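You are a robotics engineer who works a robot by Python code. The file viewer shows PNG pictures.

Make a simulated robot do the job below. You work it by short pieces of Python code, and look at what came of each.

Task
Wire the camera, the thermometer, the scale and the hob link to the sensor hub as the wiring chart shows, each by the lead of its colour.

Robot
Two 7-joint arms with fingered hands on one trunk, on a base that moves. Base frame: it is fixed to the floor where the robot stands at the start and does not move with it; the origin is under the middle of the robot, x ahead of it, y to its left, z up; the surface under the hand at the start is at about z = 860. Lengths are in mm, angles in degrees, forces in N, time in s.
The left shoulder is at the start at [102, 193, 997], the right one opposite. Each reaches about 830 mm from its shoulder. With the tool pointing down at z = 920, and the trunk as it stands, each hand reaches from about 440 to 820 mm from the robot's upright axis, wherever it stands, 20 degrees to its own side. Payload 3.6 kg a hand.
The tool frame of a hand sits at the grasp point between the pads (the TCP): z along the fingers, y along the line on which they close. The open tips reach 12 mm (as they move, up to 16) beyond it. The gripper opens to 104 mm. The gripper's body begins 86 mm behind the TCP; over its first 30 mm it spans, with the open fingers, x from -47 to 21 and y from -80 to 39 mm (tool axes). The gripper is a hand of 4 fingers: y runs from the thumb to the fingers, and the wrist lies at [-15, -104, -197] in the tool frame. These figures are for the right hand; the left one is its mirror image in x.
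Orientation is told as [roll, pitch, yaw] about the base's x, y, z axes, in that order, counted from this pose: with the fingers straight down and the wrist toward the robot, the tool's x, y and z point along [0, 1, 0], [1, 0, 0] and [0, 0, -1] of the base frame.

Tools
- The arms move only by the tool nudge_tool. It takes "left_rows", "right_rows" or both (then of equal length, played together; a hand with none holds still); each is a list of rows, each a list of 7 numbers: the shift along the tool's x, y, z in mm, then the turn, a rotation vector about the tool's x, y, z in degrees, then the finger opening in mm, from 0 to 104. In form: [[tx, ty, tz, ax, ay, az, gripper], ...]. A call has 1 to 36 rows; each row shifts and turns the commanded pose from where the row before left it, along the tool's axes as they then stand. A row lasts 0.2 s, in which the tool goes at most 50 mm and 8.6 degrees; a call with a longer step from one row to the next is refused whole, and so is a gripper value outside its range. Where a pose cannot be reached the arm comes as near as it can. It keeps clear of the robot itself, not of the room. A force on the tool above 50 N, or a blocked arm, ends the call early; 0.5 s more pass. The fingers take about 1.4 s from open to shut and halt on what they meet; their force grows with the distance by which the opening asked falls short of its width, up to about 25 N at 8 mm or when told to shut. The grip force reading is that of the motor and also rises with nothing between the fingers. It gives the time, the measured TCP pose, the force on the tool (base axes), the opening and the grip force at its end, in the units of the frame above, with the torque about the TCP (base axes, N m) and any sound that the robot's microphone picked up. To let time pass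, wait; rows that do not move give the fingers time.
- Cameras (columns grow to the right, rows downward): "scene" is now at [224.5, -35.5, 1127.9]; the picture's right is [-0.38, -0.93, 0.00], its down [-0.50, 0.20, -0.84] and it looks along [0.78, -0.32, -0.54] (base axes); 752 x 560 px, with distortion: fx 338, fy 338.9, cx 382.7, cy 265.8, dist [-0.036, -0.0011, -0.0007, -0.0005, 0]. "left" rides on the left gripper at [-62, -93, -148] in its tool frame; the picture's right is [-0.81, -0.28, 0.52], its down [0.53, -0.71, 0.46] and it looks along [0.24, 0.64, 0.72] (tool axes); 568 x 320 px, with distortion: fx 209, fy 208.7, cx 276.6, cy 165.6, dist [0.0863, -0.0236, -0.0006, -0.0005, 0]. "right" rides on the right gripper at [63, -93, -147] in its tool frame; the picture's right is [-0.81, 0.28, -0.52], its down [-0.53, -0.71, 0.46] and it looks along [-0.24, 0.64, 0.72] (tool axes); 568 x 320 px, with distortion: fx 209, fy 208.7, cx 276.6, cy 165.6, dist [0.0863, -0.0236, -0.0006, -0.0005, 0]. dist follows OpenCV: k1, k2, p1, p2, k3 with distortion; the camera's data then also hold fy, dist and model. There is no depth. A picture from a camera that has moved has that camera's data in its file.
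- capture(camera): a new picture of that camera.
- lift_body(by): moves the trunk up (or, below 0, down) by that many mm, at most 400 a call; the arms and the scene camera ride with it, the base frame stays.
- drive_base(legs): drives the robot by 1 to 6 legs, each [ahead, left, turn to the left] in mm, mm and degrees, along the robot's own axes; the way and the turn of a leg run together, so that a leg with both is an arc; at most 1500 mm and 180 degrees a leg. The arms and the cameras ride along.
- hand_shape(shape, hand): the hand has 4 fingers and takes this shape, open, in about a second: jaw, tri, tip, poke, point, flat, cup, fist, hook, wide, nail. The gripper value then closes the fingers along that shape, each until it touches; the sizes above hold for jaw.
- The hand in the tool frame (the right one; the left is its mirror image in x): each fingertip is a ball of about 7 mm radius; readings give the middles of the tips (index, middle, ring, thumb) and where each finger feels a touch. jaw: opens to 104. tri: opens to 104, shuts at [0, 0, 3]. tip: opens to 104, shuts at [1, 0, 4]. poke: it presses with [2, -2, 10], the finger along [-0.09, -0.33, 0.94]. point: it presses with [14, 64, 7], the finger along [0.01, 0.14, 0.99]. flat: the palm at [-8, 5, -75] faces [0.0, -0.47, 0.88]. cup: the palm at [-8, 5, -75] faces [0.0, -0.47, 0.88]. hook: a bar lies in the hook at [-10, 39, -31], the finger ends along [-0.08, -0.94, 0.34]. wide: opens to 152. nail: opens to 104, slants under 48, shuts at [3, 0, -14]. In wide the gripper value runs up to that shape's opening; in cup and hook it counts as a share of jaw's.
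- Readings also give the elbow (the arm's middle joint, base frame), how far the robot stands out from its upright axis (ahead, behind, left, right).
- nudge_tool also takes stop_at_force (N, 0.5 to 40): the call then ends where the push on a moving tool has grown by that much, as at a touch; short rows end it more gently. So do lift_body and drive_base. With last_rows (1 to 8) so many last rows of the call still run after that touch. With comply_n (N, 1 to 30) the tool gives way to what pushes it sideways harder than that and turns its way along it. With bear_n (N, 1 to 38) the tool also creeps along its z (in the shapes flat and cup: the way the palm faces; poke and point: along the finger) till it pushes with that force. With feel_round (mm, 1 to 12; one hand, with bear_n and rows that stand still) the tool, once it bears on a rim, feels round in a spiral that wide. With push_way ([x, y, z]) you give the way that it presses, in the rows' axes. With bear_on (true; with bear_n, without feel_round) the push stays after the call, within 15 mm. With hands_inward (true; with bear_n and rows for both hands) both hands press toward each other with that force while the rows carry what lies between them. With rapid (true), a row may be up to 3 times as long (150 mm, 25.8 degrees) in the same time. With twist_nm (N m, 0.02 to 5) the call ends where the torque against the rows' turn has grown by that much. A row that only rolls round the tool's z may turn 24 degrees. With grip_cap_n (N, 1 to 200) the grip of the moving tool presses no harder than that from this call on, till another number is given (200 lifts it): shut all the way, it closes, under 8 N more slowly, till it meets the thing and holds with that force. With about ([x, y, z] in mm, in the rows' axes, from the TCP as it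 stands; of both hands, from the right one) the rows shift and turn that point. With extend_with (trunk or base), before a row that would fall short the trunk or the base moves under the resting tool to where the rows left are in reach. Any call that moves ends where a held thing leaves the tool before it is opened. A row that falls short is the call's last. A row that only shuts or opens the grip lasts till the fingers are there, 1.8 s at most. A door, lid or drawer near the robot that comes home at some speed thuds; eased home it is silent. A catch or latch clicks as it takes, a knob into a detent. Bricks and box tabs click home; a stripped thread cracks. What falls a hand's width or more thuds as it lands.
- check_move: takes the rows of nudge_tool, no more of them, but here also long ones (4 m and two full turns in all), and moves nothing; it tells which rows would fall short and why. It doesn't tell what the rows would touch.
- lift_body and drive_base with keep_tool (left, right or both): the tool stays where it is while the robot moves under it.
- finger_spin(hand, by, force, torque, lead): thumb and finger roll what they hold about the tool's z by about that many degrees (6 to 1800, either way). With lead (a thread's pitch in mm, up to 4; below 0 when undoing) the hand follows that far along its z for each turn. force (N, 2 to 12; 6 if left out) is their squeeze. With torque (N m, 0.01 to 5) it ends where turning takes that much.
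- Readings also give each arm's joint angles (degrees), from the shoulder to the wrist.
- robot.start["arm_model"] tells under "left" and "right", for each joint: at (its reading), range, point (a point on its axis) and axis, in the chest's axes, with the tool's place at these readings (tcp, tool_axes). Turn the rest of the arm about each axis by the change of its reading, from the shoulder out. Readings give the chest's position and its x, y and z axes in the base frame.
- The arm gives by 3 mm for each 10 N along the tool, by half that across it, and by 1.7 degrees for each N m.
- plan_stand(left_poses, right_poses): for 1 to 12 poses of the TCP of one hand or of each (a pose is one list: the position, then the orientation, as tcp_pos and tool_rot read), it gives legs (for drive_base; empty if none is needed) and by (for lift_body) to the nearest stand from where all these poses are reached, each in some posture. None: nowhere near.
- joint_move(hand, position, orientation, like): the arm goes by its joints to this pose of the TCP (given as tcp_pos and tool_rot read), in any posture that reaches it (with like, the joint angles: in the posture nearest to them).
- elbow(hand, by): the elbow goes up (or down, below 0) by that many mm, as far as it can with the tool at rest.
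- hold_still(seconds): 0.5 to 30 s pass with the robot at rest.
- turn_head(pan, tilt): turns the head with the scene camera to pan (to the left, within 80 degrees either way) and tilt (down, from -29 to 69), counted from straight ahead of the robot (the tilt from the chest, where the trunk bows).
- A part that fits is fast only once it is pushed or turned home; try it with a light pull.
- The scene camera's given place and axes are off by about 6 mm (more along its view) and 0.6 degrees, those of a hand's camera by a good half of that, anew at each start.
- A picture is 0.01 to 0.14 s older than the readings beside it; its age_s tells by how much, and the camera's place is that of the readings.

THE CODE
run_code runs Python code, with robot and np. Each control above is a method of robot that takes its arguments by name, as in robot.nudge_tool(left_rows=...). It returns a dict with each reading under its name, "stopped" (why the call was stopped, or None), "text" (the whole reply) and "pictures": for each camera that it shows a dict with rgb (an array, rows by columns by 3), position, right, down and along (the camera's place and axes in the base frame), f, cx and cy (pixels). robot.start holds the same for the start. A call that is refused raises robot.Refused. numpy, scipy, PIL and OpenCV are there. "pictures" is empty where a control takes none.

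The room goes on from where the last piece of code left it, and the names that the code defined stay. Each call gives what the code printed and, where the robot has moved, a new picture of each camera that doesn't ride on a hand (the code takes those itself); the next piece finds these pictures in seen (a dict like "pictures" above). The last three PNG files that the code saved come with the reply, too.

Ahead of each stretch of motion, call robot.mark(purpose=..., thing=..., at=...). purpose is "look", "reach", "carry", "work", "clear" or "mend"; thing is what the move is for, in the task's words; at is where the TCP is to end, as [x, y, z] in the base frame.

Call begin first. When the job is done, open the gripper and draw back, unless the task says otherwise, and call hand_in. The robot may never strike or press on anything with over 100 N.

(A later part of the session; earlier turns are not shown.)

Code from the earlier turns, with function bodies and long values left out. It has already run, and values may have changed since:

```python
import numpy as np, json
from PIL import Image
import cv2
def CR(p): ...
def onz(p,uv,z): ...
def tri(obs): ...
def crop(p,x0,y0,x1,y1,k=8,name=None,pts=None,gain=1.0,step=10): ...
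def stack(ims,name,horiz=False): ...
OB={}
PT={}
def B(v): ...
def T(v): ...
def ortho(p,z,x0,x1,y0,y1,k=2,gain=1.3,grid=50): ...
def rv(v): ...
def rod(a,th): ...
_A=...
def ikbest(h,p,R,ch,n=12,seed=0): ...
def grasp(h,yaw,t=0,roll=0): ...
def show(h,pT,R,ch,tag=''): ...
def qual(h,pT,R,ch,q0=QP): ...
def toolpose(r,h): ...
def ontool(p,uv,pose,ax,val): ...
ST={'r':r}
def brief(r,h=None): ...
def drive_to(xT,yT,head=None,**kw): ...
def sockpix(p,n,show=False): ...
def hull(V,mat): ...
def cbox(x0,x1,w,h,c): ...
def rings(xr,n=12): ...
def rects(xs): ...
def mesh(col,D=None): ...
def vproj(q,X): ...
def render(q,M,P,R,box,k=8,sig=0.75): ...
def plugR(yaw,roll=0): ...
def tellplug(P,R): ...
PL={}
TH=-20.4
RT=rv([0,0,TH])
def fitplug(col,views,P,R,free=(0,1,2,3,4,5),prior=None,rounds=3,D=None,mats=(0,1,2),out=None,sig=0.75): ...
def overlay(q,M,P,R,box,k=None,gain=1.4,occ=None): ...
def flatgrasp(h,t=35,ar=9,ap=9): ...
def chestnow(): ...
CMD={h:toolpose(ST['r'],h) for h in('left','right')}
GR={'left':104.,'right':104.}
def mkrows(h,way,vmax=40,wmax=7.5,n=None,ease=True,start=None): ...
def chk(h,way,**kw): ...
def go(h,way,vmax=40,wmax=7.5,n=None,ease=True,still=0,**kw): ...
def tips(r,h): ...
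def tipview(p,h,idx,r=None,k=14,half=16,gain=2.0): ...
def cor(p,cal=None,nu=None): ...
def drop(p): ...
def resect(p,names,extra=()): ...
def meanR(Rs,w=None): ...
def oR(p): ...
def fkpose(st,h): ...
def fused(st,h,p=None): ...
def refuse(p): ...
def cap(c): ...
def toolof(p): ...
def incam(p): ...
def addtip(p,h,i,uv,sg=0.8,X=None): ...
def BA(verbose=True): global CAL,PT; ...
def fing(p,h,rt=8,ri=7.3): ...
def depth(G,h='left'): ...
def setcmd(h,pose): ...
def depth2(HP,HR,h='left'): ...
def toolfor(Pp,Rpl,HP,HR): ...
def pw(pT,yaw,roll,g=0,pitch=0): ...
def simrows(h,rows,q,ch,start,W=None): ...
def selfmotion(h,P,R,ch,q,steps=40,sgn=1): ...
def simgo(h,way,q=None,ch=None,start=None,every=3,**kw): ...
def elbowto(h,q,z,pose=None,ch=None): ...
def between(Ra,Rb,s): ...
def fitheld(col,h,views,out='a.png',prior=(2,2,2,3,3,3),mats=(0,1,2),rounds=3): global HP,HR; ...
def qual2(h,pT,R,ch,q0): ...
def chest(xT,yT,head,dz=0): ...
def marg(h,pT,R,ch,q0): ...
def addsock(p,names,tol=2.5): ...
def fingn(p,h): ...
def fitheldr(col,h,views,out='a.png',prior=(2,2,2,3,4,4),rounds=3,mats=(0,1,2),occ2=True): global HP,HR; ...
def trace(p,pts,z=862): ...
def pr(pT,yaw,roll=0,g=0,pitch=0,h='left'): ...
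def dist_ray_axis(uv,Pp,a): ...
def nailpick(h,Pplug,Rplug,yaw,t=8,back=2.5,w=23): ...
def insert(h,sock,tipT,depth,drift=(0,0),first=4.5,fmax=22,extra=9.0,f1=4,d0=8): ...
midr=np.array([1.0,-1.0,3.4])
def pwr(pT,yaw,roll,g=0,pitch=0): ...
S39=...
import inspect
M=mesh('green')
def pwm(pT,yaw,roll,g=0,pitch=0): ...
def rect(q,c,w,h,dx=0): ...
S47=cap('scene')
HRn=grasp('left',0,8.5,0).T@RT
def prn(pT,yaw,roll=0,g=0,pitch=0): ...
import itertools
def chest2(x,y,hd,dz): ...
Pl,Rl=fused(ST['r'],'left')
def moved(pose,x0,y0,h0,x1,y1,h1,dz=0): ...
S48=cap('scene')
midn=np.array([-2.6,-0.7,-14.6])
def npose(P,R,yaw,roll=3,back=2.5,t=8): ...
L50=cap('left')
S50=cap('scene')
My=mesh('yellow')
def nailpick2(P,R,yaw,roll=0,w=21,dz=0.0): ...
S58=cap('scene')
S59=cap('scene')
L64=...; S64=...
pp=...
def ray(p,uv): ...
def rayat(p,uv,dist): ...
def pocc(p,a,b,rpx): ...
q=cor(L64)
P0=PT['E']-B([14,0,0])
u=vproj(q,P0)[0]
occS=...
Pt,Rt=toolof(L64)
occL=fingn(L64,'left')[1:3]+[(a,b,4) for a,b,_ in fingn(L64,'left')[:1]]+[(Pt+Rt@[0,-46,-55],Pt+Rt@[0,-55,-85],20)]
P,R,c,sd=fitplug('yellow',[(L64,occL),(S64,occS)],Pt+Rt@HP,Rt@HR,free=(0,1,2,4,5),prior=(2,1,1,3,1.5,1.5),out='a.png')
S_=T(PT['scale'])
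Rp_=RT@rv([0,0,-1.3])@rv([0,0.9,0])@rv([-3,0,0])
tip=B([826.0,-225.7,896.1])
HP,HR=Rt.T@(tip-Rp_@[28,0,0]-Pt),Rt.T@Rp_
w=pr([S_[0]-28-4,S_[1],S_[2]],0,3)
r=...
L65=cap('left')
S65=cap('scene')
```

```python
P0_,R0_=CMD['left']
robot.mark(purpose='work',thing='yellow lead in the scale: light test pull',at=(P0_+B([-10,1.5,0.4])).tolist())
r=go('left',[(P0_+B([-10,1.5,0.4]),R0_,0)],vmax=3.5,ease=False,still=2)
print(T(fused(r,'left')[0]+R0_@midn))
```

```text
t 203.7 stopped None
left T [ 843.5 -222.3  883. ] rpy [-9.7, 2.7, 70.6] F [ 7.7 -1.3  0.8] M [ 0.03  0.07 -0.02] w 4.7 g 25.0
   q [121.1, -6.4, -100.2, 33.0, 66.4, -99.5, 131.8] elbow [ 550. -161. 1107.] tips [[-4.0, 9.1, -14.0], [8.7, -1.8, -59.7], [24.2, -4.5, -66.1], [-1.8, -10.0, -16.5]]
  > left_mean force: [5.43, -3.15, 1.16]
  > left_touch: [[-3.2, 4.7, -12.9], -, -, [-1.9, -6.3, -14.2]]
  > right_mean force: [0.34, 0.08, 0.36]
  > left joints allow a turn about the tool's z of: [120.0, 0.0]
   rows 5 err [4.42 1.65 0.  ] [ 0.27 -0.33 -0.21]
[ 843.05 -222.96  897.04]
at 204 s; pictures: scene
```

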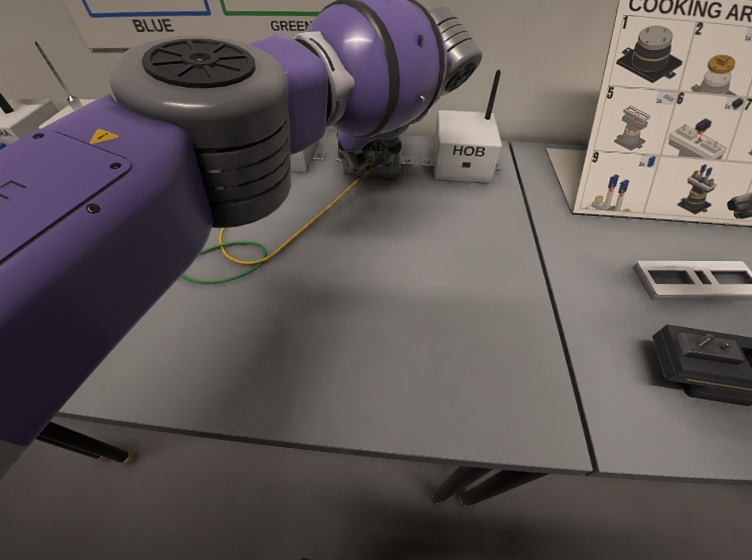

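```python
xb,yb=T([*ST['r']['robot x, y, heading'][:2],0])[:2]
parkL=(B([xb+520,yb+265,1010]),Rl,25)
robot.mark(purpose='clear',thing='yellow lead in the scale',at=parkL[0].tolist())
r=robot.nudge_tool(left_rows=[[0,0,0,0,0,0,25]]); GR['left']=25; brief(r,'left')
setcmd('left',fused(r,'left')); P0_,R0_=CMD['left']; print(T(P0_+R0_@midn))
r=go('left',[(P0_+B([-1.5,0,10]),R0_,25),(P0_+B([-8,0,30]),R0_,25)],vmax=7,ease=False,stop_at_force=7)
if not r['stopped']:
    way=[(P0_+B([-55,25,75]),between(R0_,Rl,.15),25),parkL]
    simgo('left',way,every=0); r=go('left',way,vmax=40)
S66=cap('scene'); L66=cap('left')
addsock(S66,['B','F','hob']); BA(0)
ortho(S66,863,480,870,-420,320,k=1.7).save('a.png')
```

```text
t 205.6 stopped None
left T [ 841.1 -224.1  883.7] rpy [-9.6, 2.7, 70.6] F [-0.1 -0.8  0.8] M [-0.01 -0.01 -0.02] w 25.2 g 0.1
   q [121.1, -6.5, -100.2, 32.9, 66.4, -99.5, 131.7] elbow [ 552. -163. 1104.] tips [[-2.2, 19.8, -14.5], [9.2, -2.9, -48.0], [25.0, -7.4, -56.6], [-1.9, -19.6, -15.2]]
  > left_mean force: [1.15, -0.37, 0.15]
  > right_mean force: [0.19, 0.01, 0.27]
  > left joints allow a turn about the tool's z of: [120.0, 0.0]
[ 842.11 -224.02  898.66]
t 207.4 stopped None
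left T [ 832.6 -224.2  913.3] rpy [-9.6, 2.7, 70.5] F [-0.4  0.   0.3] M [0.02 0.02 0.  ] w 25.2 g 0.0
   q [124.3, -2.6, -98.2, 41.5, 67.1, -104.0, 134.5] elbow [ 556. -144. 1123.] tips [[-2.2, 19.8, -14.5], [9.1, -3.5, -46.7], [25.2, -7.1, -55.7], [-1.9, -19.6, -15.2]]
  > left joints allow a turn about the tool's z of: [130.0, -10.0]
   rows 5 err [-1.4  -0.2  -0.51] [ 0.1   0.01 -0.03]
  min elbow z 1137 max err 0.0 0.0 min margin 4.4 end [139.  64. -93. 122.  65. -92.  98.]
t 209.9 stopped None
left T [ 683.2  -32.9 1009.3] rpy [-9.6, 0.6, 19.5] F [ 0.  -0.3  0.8] M [-0.03 -0.    0.04] w 25.2 g 0.0
   q [146.1, 63.5, -100.7, 122.1, 67.6, -89.8, 99.5] elbow [ 395.  165. 1178.] tips [[-2.2, 19.8, -14.5], [9.1, -3.5, -46.7], [25.2, -7.1, -55.7], [-1.9, -19.6, -15.2]]
  > left joints allow a turn about the tool's z of: [240.0, -110.0]
   rows 10 err [-2.26 -0.97 -0.7 ] [-0.42  0.35 -0.02]
scene B: rejected [-16.28  -4.43]; F [-0.4 -0.1]; hob [-0.5 -0.3]
at 210 s; pictures: scene, a.png
```

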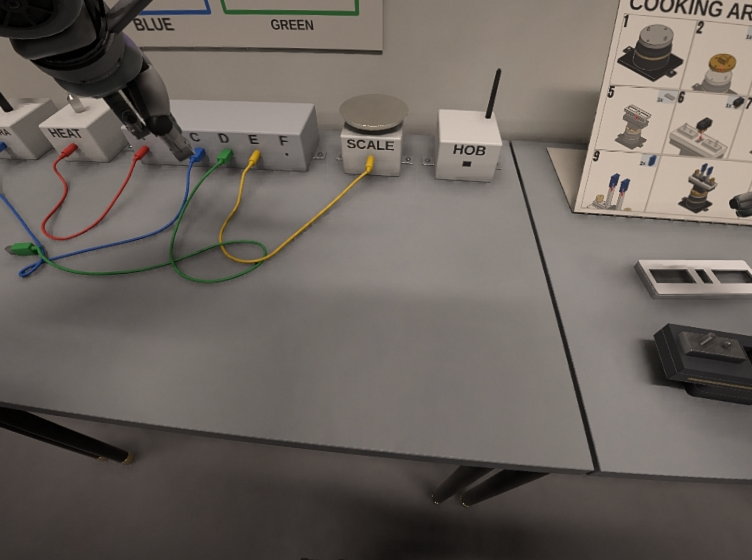

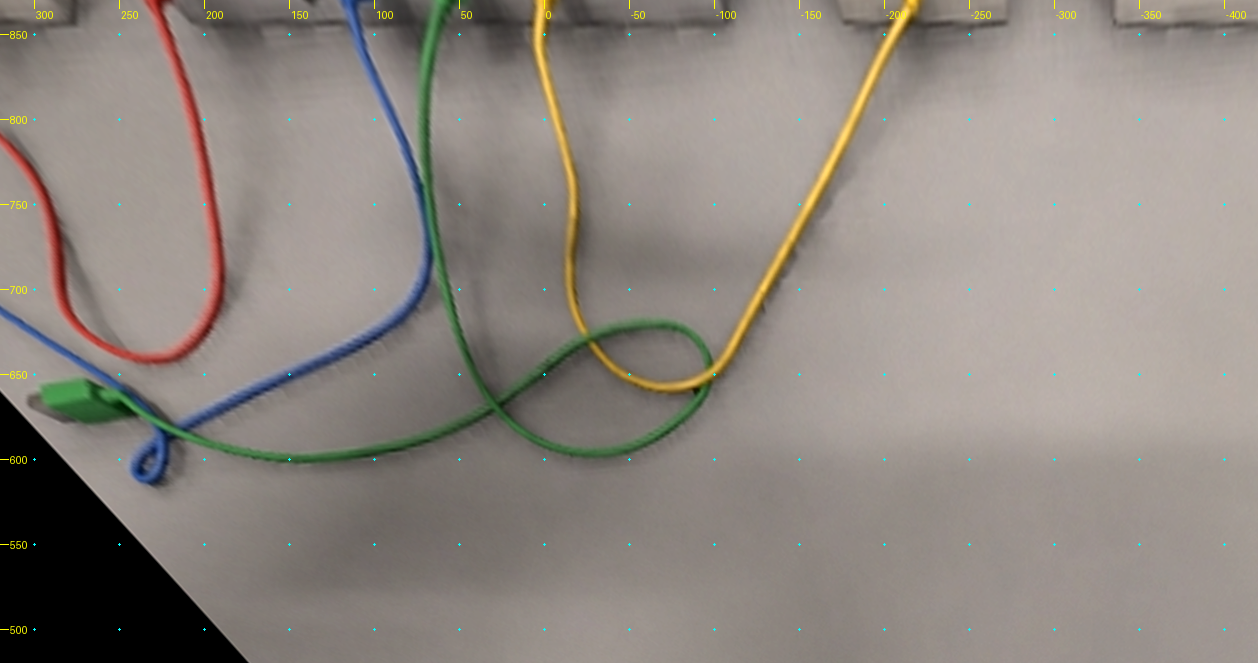

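```python
stack([crop(S66,530,0,680,240,4,gain=1.3,step=20),crop(S59,620,0,752,220,4,gain=1.3,step=20)],'a.png',True)
stack([crop(S39,280,250,340,310,8,gain=1.6),crop(S47,595,110,700,190,6,gain=1.6),crop(S50,570,380,660,460,6,gain=1.6)],'b.png',True)
```

```text
at 210 s; pictures: a.png, b.png
```

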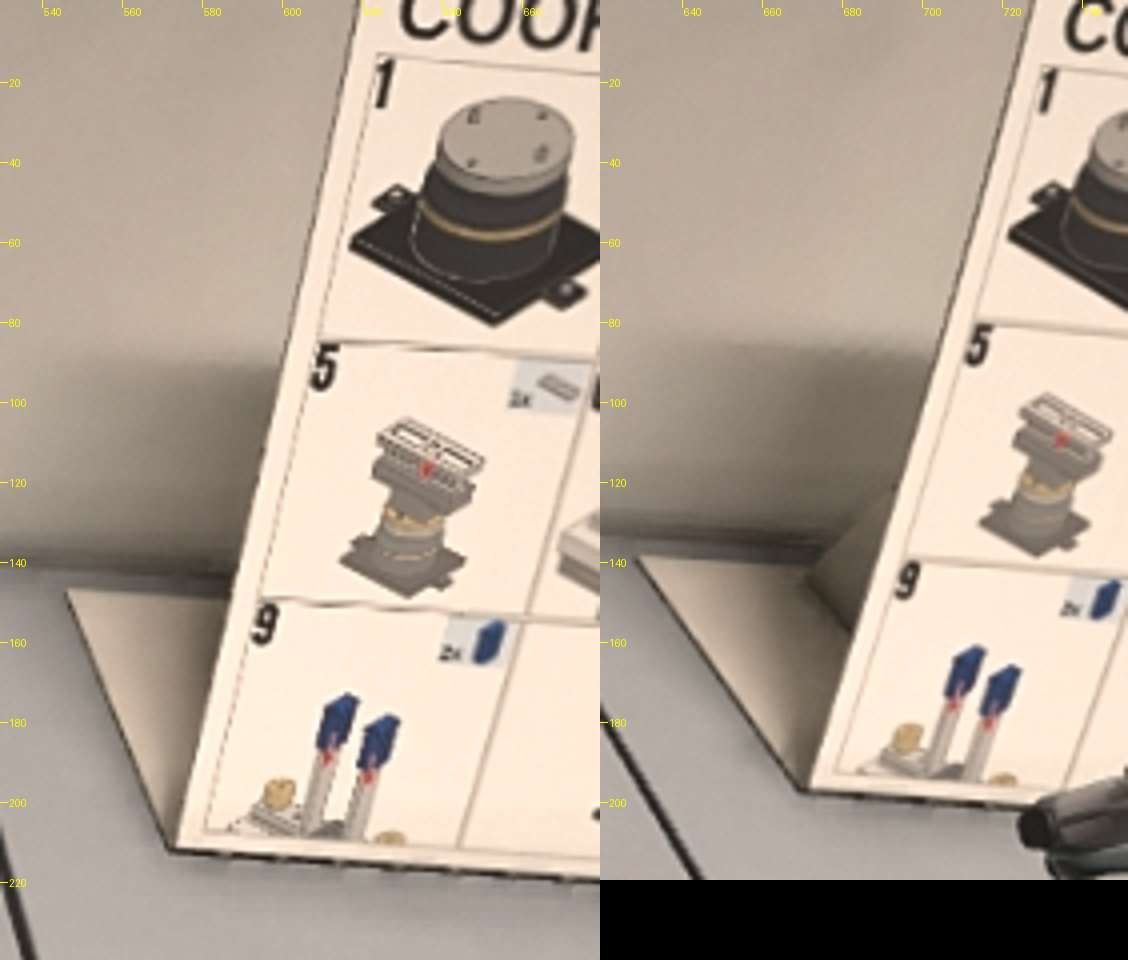

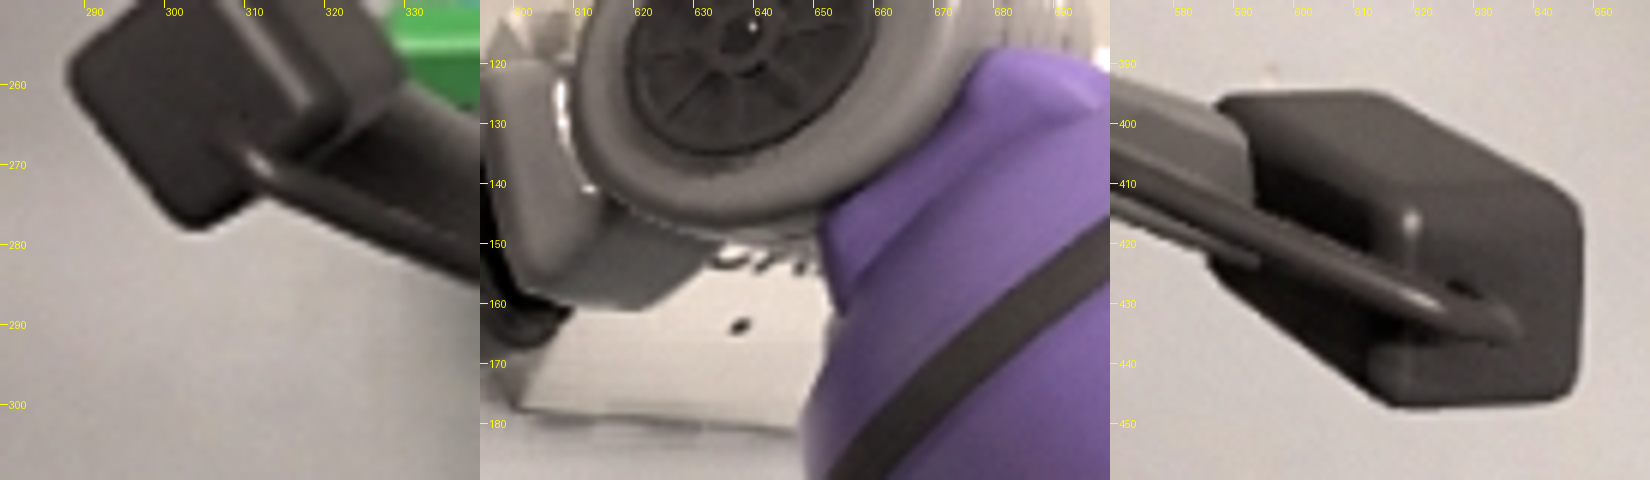

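```python
for a,b in [((572.5,211.5),(669.5,197)),((594.5,148.8),(696.3,138.8)),((608.8,84.5),(713.5,80)),((623.8,12.5),(729.8,15.5)),((546,147),(628.5,138.8))]:
    X=tri([(cor(S66),np.array(a)),(cor(S59),np.array(b))]); print(T(X[0]).round(1),X[1:] )
# housing size
q=cor(S50); cl=cor(L50); dd=(cl['position']-q['position'])@q['along']; print('cam px',vproj(q,cl['position']),'mm/px',dd/q['f'], vproj(q,cl['position']-cl['along']*24))
P,R,c,sd=fitplug('green',[(S58,[]),(S66,[])],*PL['g1'],free=(0,1,2,3,5),prior=(5,5,.3,3,3,5),out='a.png'); print(tellplug(P,R),c)
Gr=flatgrasp('right',43,3,17); Rp=plugR(95.6,-90); Rg=Rp@Gr; Pg=B([627.6,259.2,872.6])-Rg@midr
for d,y in itertools.product([134,170],[40,80,120,170,220]):
    m=marg('right',T(Pg),Rg,chest2(d,y,.6,116),[107,22,-102,131,12,-93,152]); print(d,y,round(m[0]),round(m[1]),m[2].round())
HPr=np.array([-1.5,1.3,6.6]); 
for d,y in itertools.product([134,160],[-180,-220,-260]):
    w=pwr([845,-383.3,896],0,0); w2=pwr([800,-383.3,899],0,0)
    m=marg('right',T(w[0]),w[1],chest2(d,y,.6,116),[92,38,-52,72,84,-62,153]);m2=marg('right',T(w2[0]),w2[1],chest2(d,y,.6,116),[92,38,-52,72,84,-62,153]); print(d,y,round(m[0]),round(m[1]),m[2].round(),round(m2[0]))
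```

```text
[ 795.  -555.9  859.9] ([array([0. , 0.1]), array([-0. , -0.1])],)
[ 832.  -560.9  949.5] ([array([-0. ,  0.2]), array([ 0. , -0.2])],)
[ 874.9 -560.4 1024.3] ([array([-0. ,  0.2]), array([ 0. , -0.1])],)
[ 924.9 -562.8 1098.8] ([array([-0.1,  0.2]), array([ 0.1, -0.2])],)
[ 981.9 -553.4  862.3] ([array([-0. ,  0.1]), array([ 0. , -0.1])],)
cam px [[601. 416.]] mm/px 0.5406706473916575 [[633.09 437.07]]
T [627.4 257.  870.8] roll 93.9 pitch(down) 3.2 yaw 95.7 362.0
134 40 25 904 [ 77.   2. -68. 104.   3. -78. 105.]
134 80 32 898 [ 75.   9. -66. 111.   5. -78. 103.]
134 120 27 898 [ 74.  16. -64. 117.   7. -77. 103.]
134 170 21 907 [ 74.  25. -63. 123.  11. -74. 103.]
134 220 16 926 [ 74.  36. -62. 128.  16. -69. 104.]
170 40 24 886 [ 73.   1. -69. 110.  -2. -83. 104.]
170 80 27 881 [ 71.   8. -67. 117.   0. -83. 103.]
170 120 21 881 [ 70.  15. -65. 123.   3. -82. 102.]
170 170 14 892 [ 70.  25. -63. 130.   7. -79. 103.]
170 220 9 914 [ 70.  36. -62. 135.  12. -74. 105.]
134 -180 28 1003 [ 90.  41. -45.  65.  88. -67. 144.] 21
134 -220 22 994 [ 89.  38. -44.  69.  83. -66. 150.] 14
134 -260 17 983 [ 88.  34. -43.  72.  78. -66. 155.] 9
160 -180 24 1000 [ 87.  46. -45.  75.  89. -65. 148.] 17
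160 -220 18 989 [ 86.  43. -44.  79.  84. -65. 154.] 11
160 -260 12 976 [ 84.  38. -42.  81.  77. -66. 160.] 5
at 210 s; pictures: a.png
```

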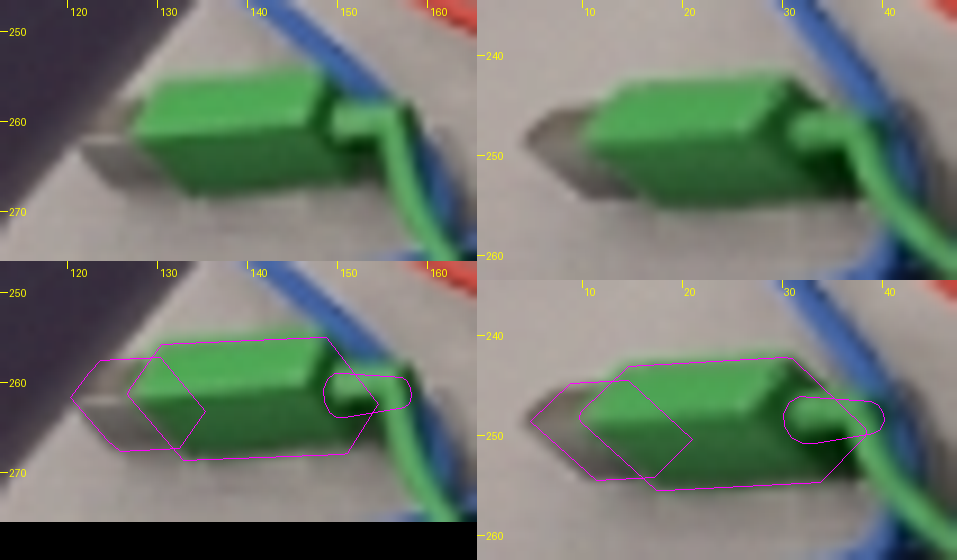

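```python
xb,yb=T([*ST['r']['robot x, y, heading'][:2],0])[:2]; h0=ST['r']['robot x, y, heading'][2]-TH
Pr,Rr_=fused(ST['r'],'right'); qr=np.array(ST['r']['right_joint angles']); GR['right']=20
Gr=flatgrasp('right',43,4,17); Rg=plugR(95.6,-90)@Gr; Pg=B([627.6,259.2,872.4])-Rg@midr
HRr=flatgrasp('right',43,3,9).T; H_=T(PT['hob'])
for d,y in [(134,60),(134,110),(134,160)]:
    print(d,y); ch=chest2(d,y,h0,116); st=moved((Pr,Rr_),xb,yb,h0,d,y,h0)
    way=[(B([610,120,975]),between(st[1],Rg,.7),20),(Pg+B([0,-6,55]),Rg,20),(Pg+B([0,-2,20]),Rg,20),(Pg,Rg,20)]
    q=simgo('right',way,qr,ch,st,0)
    mid=pwr([715,y-145,935],25,30)
    q=simgo('right',[(Pg+[0,0,28],Rg,0),pwr([655,170,930],65,65),mid],q,ch,(Pg,Rg),0)
    ch2=chest2(134,-205,h0,116); st=moved(mid[:2],d,y,h0,134,-205,h0); print('   after drive',T(st[0]))
    q=simgo('right',[pwr([H_[0]-26-16,H_[1],H_[2]+4],0,0),pwr([H_[0]-8,H_[1],H_[2]],0,0)],q,ch2,st,0)
```

```text
134 60
  min elbow z 980 max err 0.0 0.0 min margin 1.4 end [ 96.  10. -87. 108.  11. -75. 126.]
  min elbow z 989 max err 0.0 0.0 min margin 16.8 end [ 83.  46. -36. 106.  68. -91. 145.]
   after drive [ 713.85 -354.89  939.72]
  min elbow z 951 max err 0.0 0.0 min margin 15.4 end [ 82.  34. -28.  70.  73. -72. 146.]
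134 110
  min elbow z 964 max err 0.5 0.1 min margin 1.2 end [ 91.  19. -82. 116.  11. -75. 121.]
  min elbow z 974 max err 0.0 0.0 min margin 17.4 end [ 83.  45. -35. 106.  68. -92. 145.]
   after drive [ 713.85 -354.89  939.72]
  min elbow z 949 max err 0.0 0.0 min margin 15.6 end [ 82.  33. -28.  70.  73. -73. 146.]
134 160
  min elbow z 949 max err 4.0 1.0 min margin 1.6 end [ 85.  28. -76. 122.  11. -73. 115.]
  min elbow z 959 max err 0.0 0.0 min margin 18.4 end [ 82.  45. -34. 106.  67. -92. 145.]
   after drive [ 713.85 -354.89  939.72]
  min elbow z 947 max err 0.0 0.0 min margin 15.8 end [ 82.  33. -27.  70.  72. -73. 146.]
at 210 s; pictures: none, as the robot has not moved
```

```python
def simq(h,way,q,ch,start,**kw):
    rows,_,_=mkrows(h,way,start=start,**kw); o=simrows(h,rows,q,ch,start); rg=_A[h]['rg']
    mg=np.array([np.minimum(a[0]-rg[:,0],rg[:,1]-a[0]) for a in o])
    return o[-1][0],min(a[3][3][2] for a in o),o[-1][3][3][2],mg.min(),int(mg.min(0).argmin())+1,max(a[1] for a in o)
for d,y in [(110,60),(134,40),(110,110)]:
  ch=chest2(d,y,h0,116); st=moved((Pr,Rr_),xb,yb,h0,d,y,h0)
  for mx,my,mz,s_ in [(610,120,975,.7),(660,60,985,.5),(660,60,985,.85),(700,40,985,.6),(680,0,1000,.3),(660,120,990,.45)]:
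    way=[(B([mx,my,mz]),between(st[1],Rg,s_),20),(Pg+B([4,-12,55]),Rg,20),(Pg+B([0,-2,20]),Rg,20),(Pg,Rg,20)]
    o=simq('right',way,qr,ch,st); print(d,y,(mx,my,mz,s_),o[0].round(),[round(a,1) for a in o[1:]])
```

```text
110 60 (610, 120, 975, 0.7) [ 95.  10. -84. 104.  13. -72. 123.] [np.float64(978.9), np.float64(978.9), np.float64(3.9), 4, np.float64(0.0)]
110 60 (660, 60, 985, 0.5) [ 95.  10. -84. 104.  12. -72. 122.] [np.float64(977.2), np.float64(977.2), np.float64(15.1), 4, np.float64(0.0)]
110 60 (660, 60, 985, 0.85) [ 89.   9. -78. 104.  10. -73. 116.] [np.float64(953.0), np.float64(953.0), np.float64(13.6), 4, np.float64(0.0)]
110 60 (700, 40, 985, 0.6) [ 92.  10. -81. 104.  11. -72. 119.] [np.float64(964.3), np.float64(964.3), np.float64(16.8), 4, np.float64(0.0)]
110 60 (680, 0, 1000, 0.3) [ 96.  10. -85. 104.  13. -72. 123.] [np.float64(980.1), np.float64(980.1), np.float64(16.6), 4, np.float64(0.0)]
110 60 (660, 120, 990, 0.45) [ 98.  10. -87. 104.  14. -71. 126.] [np.float64(992.8), np.float64(992.8), np.float64(14.0), 6, np.float64(0.0)]
134 40 (610, 120, 975, 0.7) [ 97.   6. -88. 105.  12. -75. 128.] [np.float64(986.1), np.float64(986.1), np.float64(1.6), 4, np.float64(0.0)]
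134 40 (660, 60, 985, 0.5) [ 97.   6. -87. 105.  12. -75. 127.] [np.float64(983.8), np.float64(983.8), np.float64(12.3), 4, np.float64(0.0)]
134 40 (660, 60, 985, 0.85) [ 90.   6. -81. 105.   9. -76. 120.] [np.float64(955.7), np.float64(955.7), np.float64(10.2), 4, np.float64(0.0)]
134 40 (700, 40, 985, 0.6) [ 93.   6. -84. 105.  10. -76. 123.] [np.float64(968.7), np.float64(968.7), np.float64(16.2), 4, np.float64(0.0)]
134 40 (680, 0, 1000, 0.3) [ 98.   6. -88. 105.  12. -75. 128.] [np.float64(987.3), np.float64(987.3), np.float64(15.8), 4, np.float64(0.0)]
134 40 (660, 120, 990, 0.45) [101.   6. -91. 105.  13. -74. 131.] [np.float64(1001.0), np.float64(1001.0), np.float64(11.0), 6, np.float64(0.0)]
110 110 (610, 120, 975, 0.7) [ 91.  19. -80. 112.  12. -71. 118.] [np.float64(964.1), np.float64(964.1), np.float64(3.9), 4, np.float64(0.0)]
110 110 (660, 60, 985, 0.5) [ 91.  19. -79. 112.  12. -71. 118.] [np.float64(963.4), np.float64(963.4), np.float64(15.6), 4, np.float64(0.0)]
110 110 (660, 60, 985, 0.85) [ 86.  18. -75. 112.  11. -72. 113.] [np.float64(943.5), np.float64(943.5), np.float64(14.5), 4, np.float64(0.0)]
110 110 (700, 40, 985, 0.6) [ 88.  18. -77. 112.  12. -72. 115.] [np.float64(952.4), np.float64(952.4), np.float64(17.1), 4, np.float64(0.0)]
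110 110 (680, 0, 1000, 0.3) [ 91.  19. -80. 112.  12. -71. 118.] [np.float64(965.6), np.float64(965.6), np.float64(16.9), 4, np.float64(0.0)]
110 110 (660, 120, 990, 0.45) [ 94.  19. -83. 112.  13. -70. 122.] [np.float64(978.1), np.float64(978.1), np.float64(14.7), 4, np.float64(0.0)]
at 210 s; pictures: none, as the robot has not moved
```

```python
robot.mark(purpose='reach',thing='green lead (hob end)',at=Pg.tolist())
r=drive_to(134,45,TH+0.6); brief(r)
S67=cap('scene'); addsock(S67,['B','F','hob']); BA(0)
P,R,c,sd=fitplug('green',[(S67,[]),(S48,[])],*PL['g1'],free=(0,2,4),prior=(5,5,5,5,5,5),out='a.png'); print(tellplug(P,R),c)
P,R,c,sd=fitplug('green',[(S67,[])],*PL['g1'],free=(0,2,4),prior=(5,5,5,5,5,5)); print(tellplug(P,R),c)
ortho(S67,862,570,700,190,320,k=6).save('b.png')
```

```text
base T [137.3  45.6   0. ] -19.8 stopped None
t 213.8 stopped None
left T [ 653.4  310.1 1008.3] rpy [-9.7, 0.7, 19.9] F [ 0.2 -0.8 -0.3] M [ 0.04 -0.02  0.02] w 25.2 g 0.1
   q [146.1, 63.4, -100.7, 122.0, 67.6, -89.9, 99.6] elbow [ 364.  506. 1173.] tips [[-2.2, 19.8, -14.5], [9.1, -3.5, -46.7], [25.2, -7.1, -55.7], [-1.9, -19.6, -15.2]]
right T [ 598.1 -271.4 1018.1] rpy [38.1, 31.1, -86.5] F [-0.7  0.7 -0.7] M [-0.    0.03 -0.04] w 20.0 g 0.1
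   q [89.7, 95.1, -41.4, 128.6, 84.8, -74.5, 125.3] elbow [ 228. -459. 1138.] tips [[0.6, 17.6, 4.0], [-8.5, -4.0, -46.7], [-24.7, -6.6, -56.7], [0.0, -18.3, 3.2]]
scene B [ 0.3 -0. ]; F [0.2 0.1]; hob [ 0.2 -0. ]
T [629.6 259.6 867.9] roll 89.4 pitch(down) 0.1 yaw 98.9 315.6
T [629.9 260.4 867.9] roll 89.4 pitch(down) 0.1 yaw 100.5 122.9
at 214 s; pictures: scene, a.png, b.png
```

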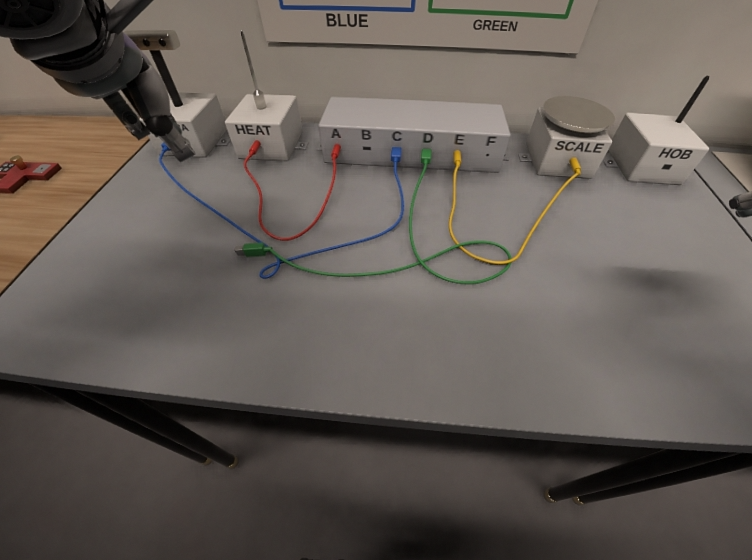

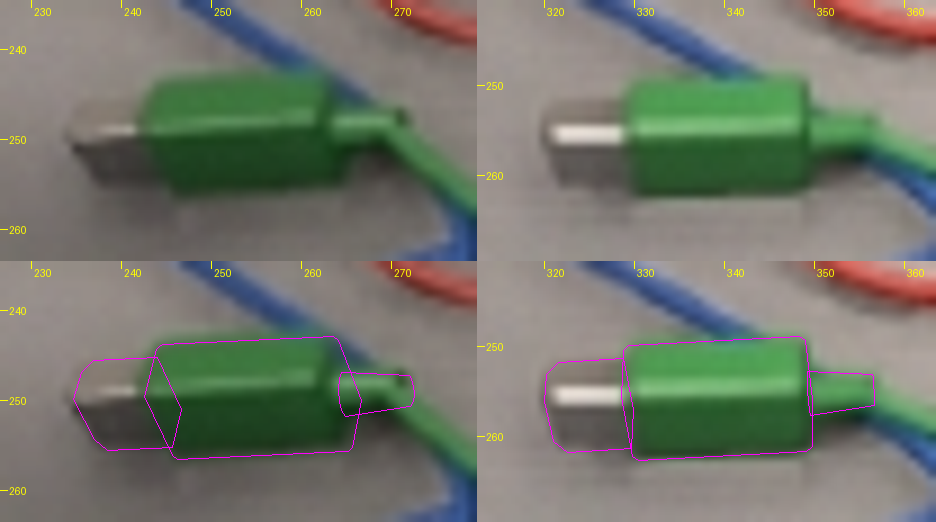

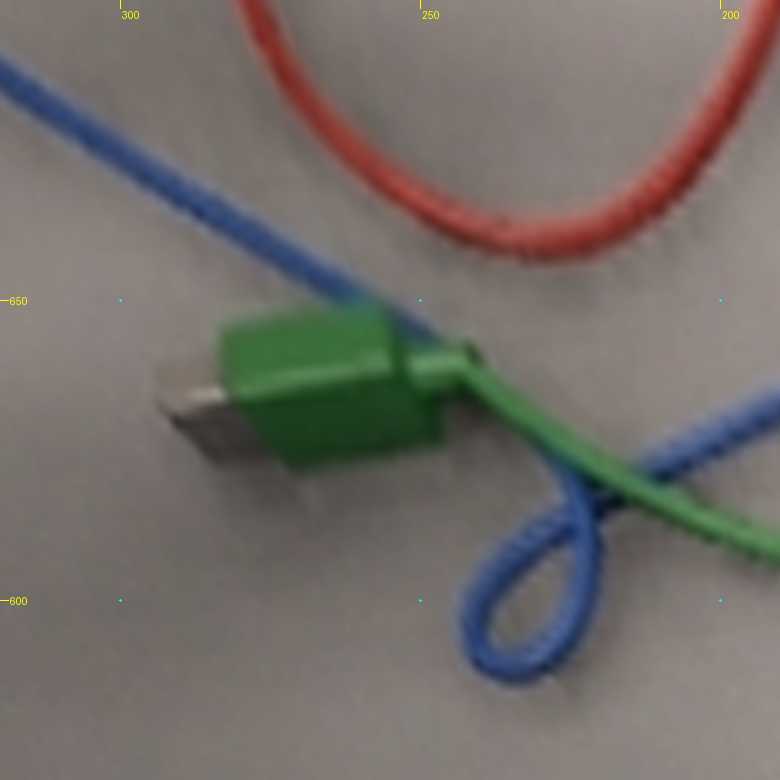

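```python
PL['g1']=(B([628.8,259.8,867.9]),plugR(98,90))
setcmd('right',fused(ST['r'],'right')); setcmd('left',fused(ST['r'],'left')); GR['right']=20
Gr=flatgrasp('right',43,4,17); Rg=plugR(98,-90)@Gr; Pg=B([628.8,259.8,872.4])-Rg@midr
def hpts(h,P,R):
    sg=1 if h=='right' else -1
    return np.array([P+R@(np.array(v)*[sg,1,1]) for v in [(0,15,0),(0,-15,0),(5,35,-35),(0,-45,-40),(-12,20,-85),(-12,-40,-100),(-15,-70,-150),(-15,-104,-197),(66,-101,-156)]]),np.array([10,10,14,14,40,40,45,50,22])
LP,Lr=hpts('left',*CMD['left'])
way=[(B([665,20,1000]),between(CMD['right'][1],Rg,.25),19),(B([650,175,965]),between(CMD['right'][1],Rg,.6),17),(Pg+B([3,-14,52]),between(CMD['right'][1],Rg,.96),17),(Pg+B([0,-2,22]),Rg,17)]
simgo('right',way+[(Pg,Rg,17)],every=4)
rows,_,_=mkrows('right',way+[(Pg,Rg,17)]); P_,R_=CMD['right']; out=[]
for a in rows:
    P_=P_+R_@a[:3]; R_=R_@rv(a[3:6]); RP,Rr2=hpts('right',P_,R_); dm=np.linalg.norm(RP[:,None]-LP[None],axis=2)-Rr2[:,None]-Lr[None]; out.append((round(dm.min()),round((RP[:,2]-Rr2).min())))
print(out); print(T(RP.T).T.round() if False else np.array([T(p) for p in RP]).round()); print(np.array([T(p) for p in LP]).round())
rc=chk('right',way+[(Pg,Rg,17)])
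```

```text
0 [ 90.  90. -40. 129.  82. -79. 129.] err 0.0 0.0 elb [ 253. -457. 1122.] wristz 1198
    4 [ 97.  62. -44. 130.  67. -97. 141.] err 0.0 0.0 elb [ 378. -411. 1064.] wristz 1190
    8 [ 102.   37.  -57.  126.   51. -102.  146.] err 0.0 0.0 elb [ 475. -312. 1042.] wristz 1168
    12 [105.  16. -73. 118.  34. -96. 142.] err 0.0 0.0 elb [ 517. -204. 1033.] wristz 1119
    16 [105.  11. -84. 112.  23. -80. 129.] err 0.0 0.0 elb [ 520. -171. 1028.] wristz 1063
    19 [100.   8. -91. 107.  14. -72. 129.] err 0.0 0.0 elb [ 511. -158.  999.] wristz 1001
  min elbow z 999 max err 0.0 0.0 min margin 12.4 end [100.   8. -91. 107.  14. -72. 129.]
[(435, 1002), (412, 1001), (387, 1000), (360, 999), (331, 997), (297, 995), (261, 993), (223, 989), (185, 986), (146, 982), (106, 975), (71, 967), (48, 958), (42, 950), (49, 942), (60, 935), (63, 924), (70, 908), (79, 884), (88, 863)]
[[ 644.  254.  875.]
 [ 614.  259.  873.]
 [ 659.  232.  906.]
 [ 579.  237.  900.]
 [ 635.  188.  930.]
 [ 573.  188.  936.]
 [ 536.  157.  969.]
 [ 495.  131. 1001.]
 [ 510.  217. 1026.]]
[[ 665.  320. 1009.]
 [ 642.  301. 1010.]
 [ 679.  334. 1044.]
 [ 615.  287. 1049.]
 [ 652.  344. 1091.]
 [ 605.  307. 1107.]
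 [ 575.  297. 1156.]
 [ 544.  281. 1202.]
 [ 602.  217. 1175.]]
20 rows: every row is in reach
right fingertips at the last pose, as now bent (base frame): [[695.0, 15.0, 873.0], [655.0, -10.0, 902.0], [643.0, -24.0, 898.0], [664.0, 31.0, 871.0]]
at 214 s; pictures: scene
```

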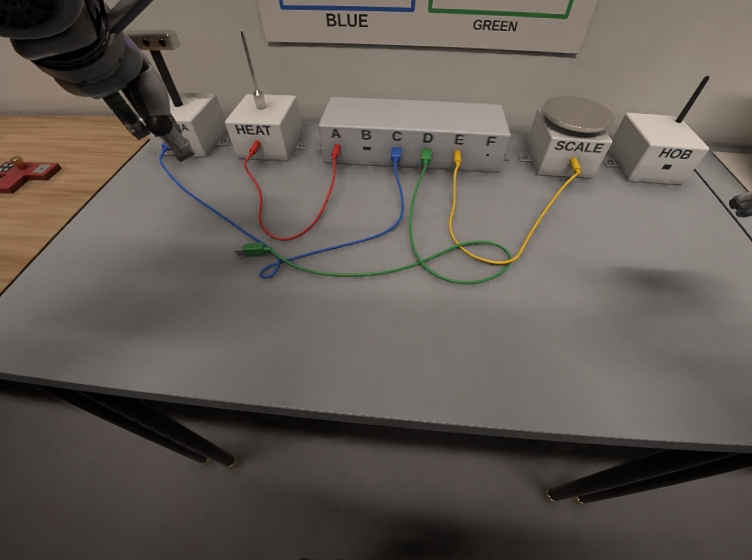

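```python
rowsR,endR,gR=mkrows('right',way,vmax=38)
wl=[(B([640,440,1020]),rv([0,0,-12])@CMD['left'][1],25)]
simgo('left',wl,every=0)
n=len(rowsR); rowsL,endL,gL=mkrows('left',wl,n=min(n,11)); rowsL+= [[0,0,0,0,0,0,25]]*(n+1-len(rowsL)); rowsR+=[[0,0,0,0,0,0,17]]
rc=robot.check_move(left_rows=rowsL,right_rows=rowsR); print(rc['text'][:200])
if 'every row' in rc['text']:
    robot.mark(purpose='reach',thing='green lead (hob end)',at=Pg.tolist())
    r=robot.nudge_tool(left_rows=rowsL,right_rows=rowsR); CMD['right']=endR; CMD['left']=endL; GR['right']=17; brief(r)
    R68=cap('right'); S68=cap('scene'); addsock(R68,['B','F']); BA(0)
    print(T(toolof(R68)[0]),T(fused(r,'right')[0]),T(endR[0]))
    Image.fromarray(R68['rgb']).resize((1136,640),Image.BICUBIC).save('b.png')
    overlay(cor(R68),M,*PL['g1'],(225,185,305,250),k=8).save('a.png')
```

```text
min elbow z 1138 max err 0.0 0.0 min margin 21.6 end [ 148.   83. -100.  113.   73.  -77.   61.]
every row is in reach
left fingertips at the last pose, as now bent (base frame): [[772.0, 192.0, 1033.0], [747.0, 205.0, 1064.0], [741.0, 222.0, 1069.0], [733.0, 187.0, 1035.0]]
right fingertips at t
t 218.3 stopped None
left T [ 638.3  439.8 1019.4] rpy [-9.3, 0.4, 7.7] F [ 0.3 -0.2 -0.3] M [ 0.03  0.02 -0.03] w 25.2 g 0.0
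   q [145.3, 83.5, -96.4, 113.1, 72.7, -77.6, 60.8] elbow [ 273.  547. 1134.] tips [[-2.2, 19.8, -14.5], [9.1, -3.5, -46.7], [25.2, -7.1, -55.7], [-1.9, -19.6, -15.2]]
right T [629.5 254.3 896.4] rpy [43.0, -4.2, -29.3] F [-0.1 -0.7  0.6] M [0.03 0.02 0.  ] w 17.5 g 0.0
   q [103.0, 8.5, -89.3, 108.3, 17.1, -74.0, 128.5] elbow [ 514. -161. 1011.] tips [[0.1, 15.7, 4.1], [-8.5, -4.0, -46.7], [-24.7, -6.6, -56.7], [0.9, -14.9, 2.9]]
  > left joints allow a turn about the tool's z of: [150.0, -140.0]
  > right joints allow a turn about the tool's z of: [100.0, -360.0]
right B [-0.4 -0.6]
[630.26 254.71 896.56] [630.22 254.44 896.46] [629.18 254.65 896.27]
at 218 s; pictures: scene, b.png, a.png
```

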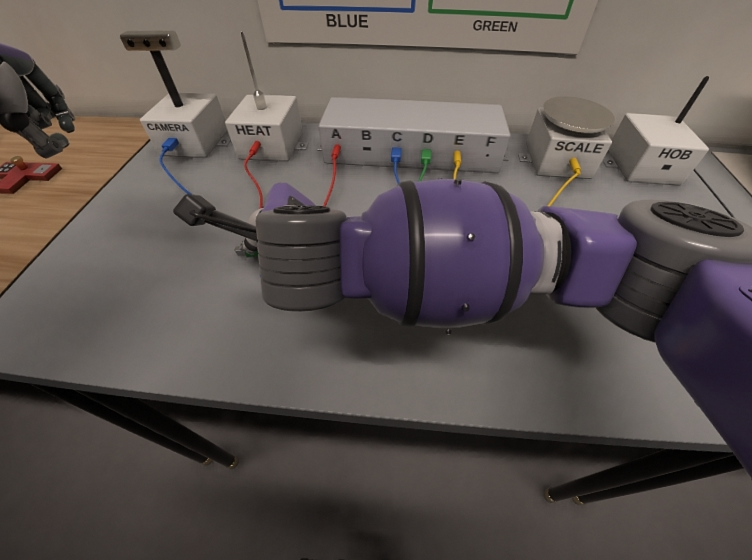

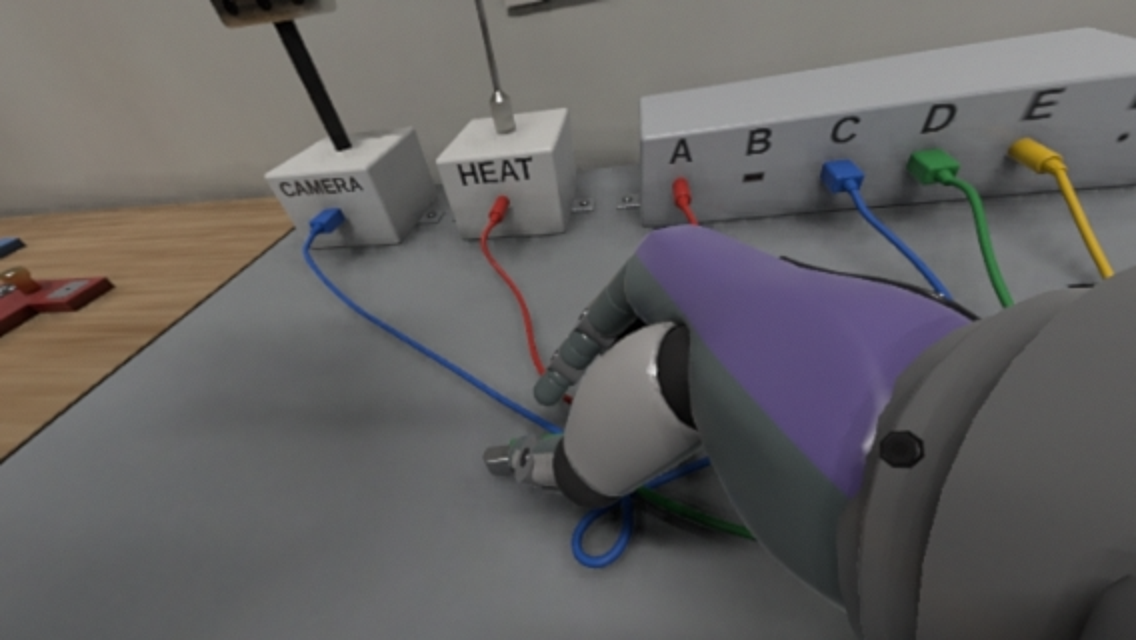

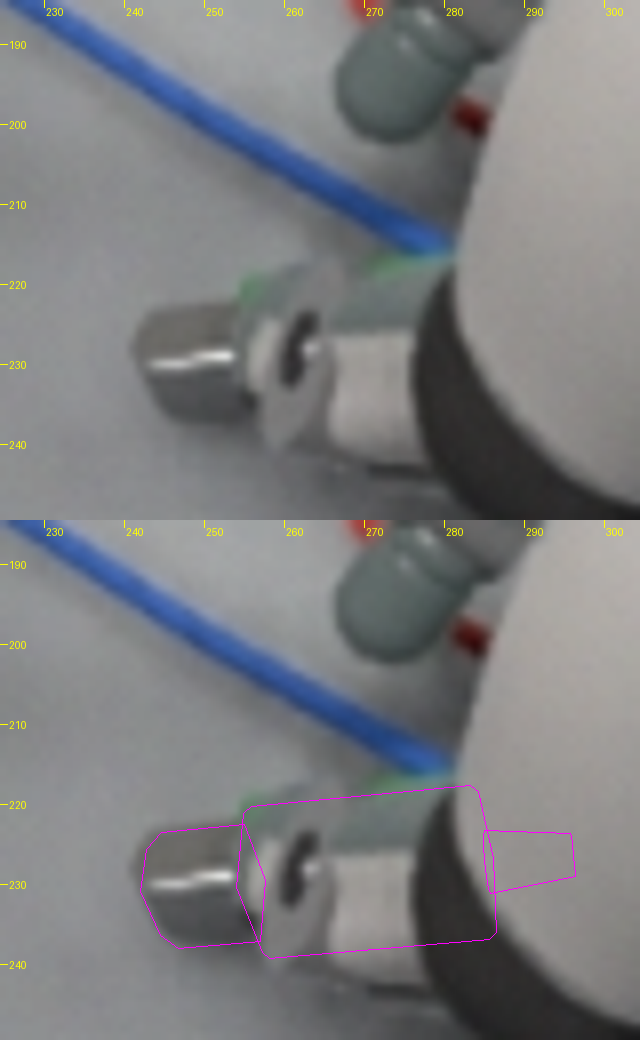

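```python
PL['g1']=(B([629.8,260.3,867.9]),plugR(99,90))
Rg=plugR(99,-90)@Gr; Pg=B([629.8,260.3,872.2])-Rg@np.array([.5,0,3.4])
setcmd('right',toolof(R68))
r=go('right',[(Pg+B([0,0,10]),Rg,17),(Pg,Rg,17)],vmax=5,stop_at_force=4)
R69=cap('right'); addsock(R69,['B']); BA(0)
Pt,Rt=toolof(R69); t=np.array(r['right_fingertips'])
print('tips in plug frame',[(plugR(99).T@(Pt+Rt@t[i]-PL['g1'][0])).round(1) for i in (0,3)])
overlay(cor(R69),M,*PL['g1'],(215,165,305,240),k=8).save('a.png')
```

```text
t 220.0 stopped None
right T [628.3 257.7 873.3] rpy [43.1, -4.2, -28.8] F [ 0.1 -0.8 -0.5] M [-0.04  0.03  0.01] w 17.5 g 0.1
   q [100.2, 8.4, -90.6, 106.7, 13.9, -72.0, 128.7] elbow [ 510. -159.  996.] tips [[0.1, 15.7, 4.1], [-8.5, -4.0, -46.7], [-24.7, -6.6, -56.7], [0.9, -14.9, 2.9]]
  > right joints allow a turn about the tool's z of: [100.0, -360.0]
   rows 6 err [-0.99  0.   -1.04] [ 0.07 -0.21 -0.39]
right B [-0.5  0.1]
tips in plug frame [array([ -4.9, -14.4,   3.9]), array([ 4.1, 14.9,  3.1])]
at 220 s; pictures: scene, a.png
```

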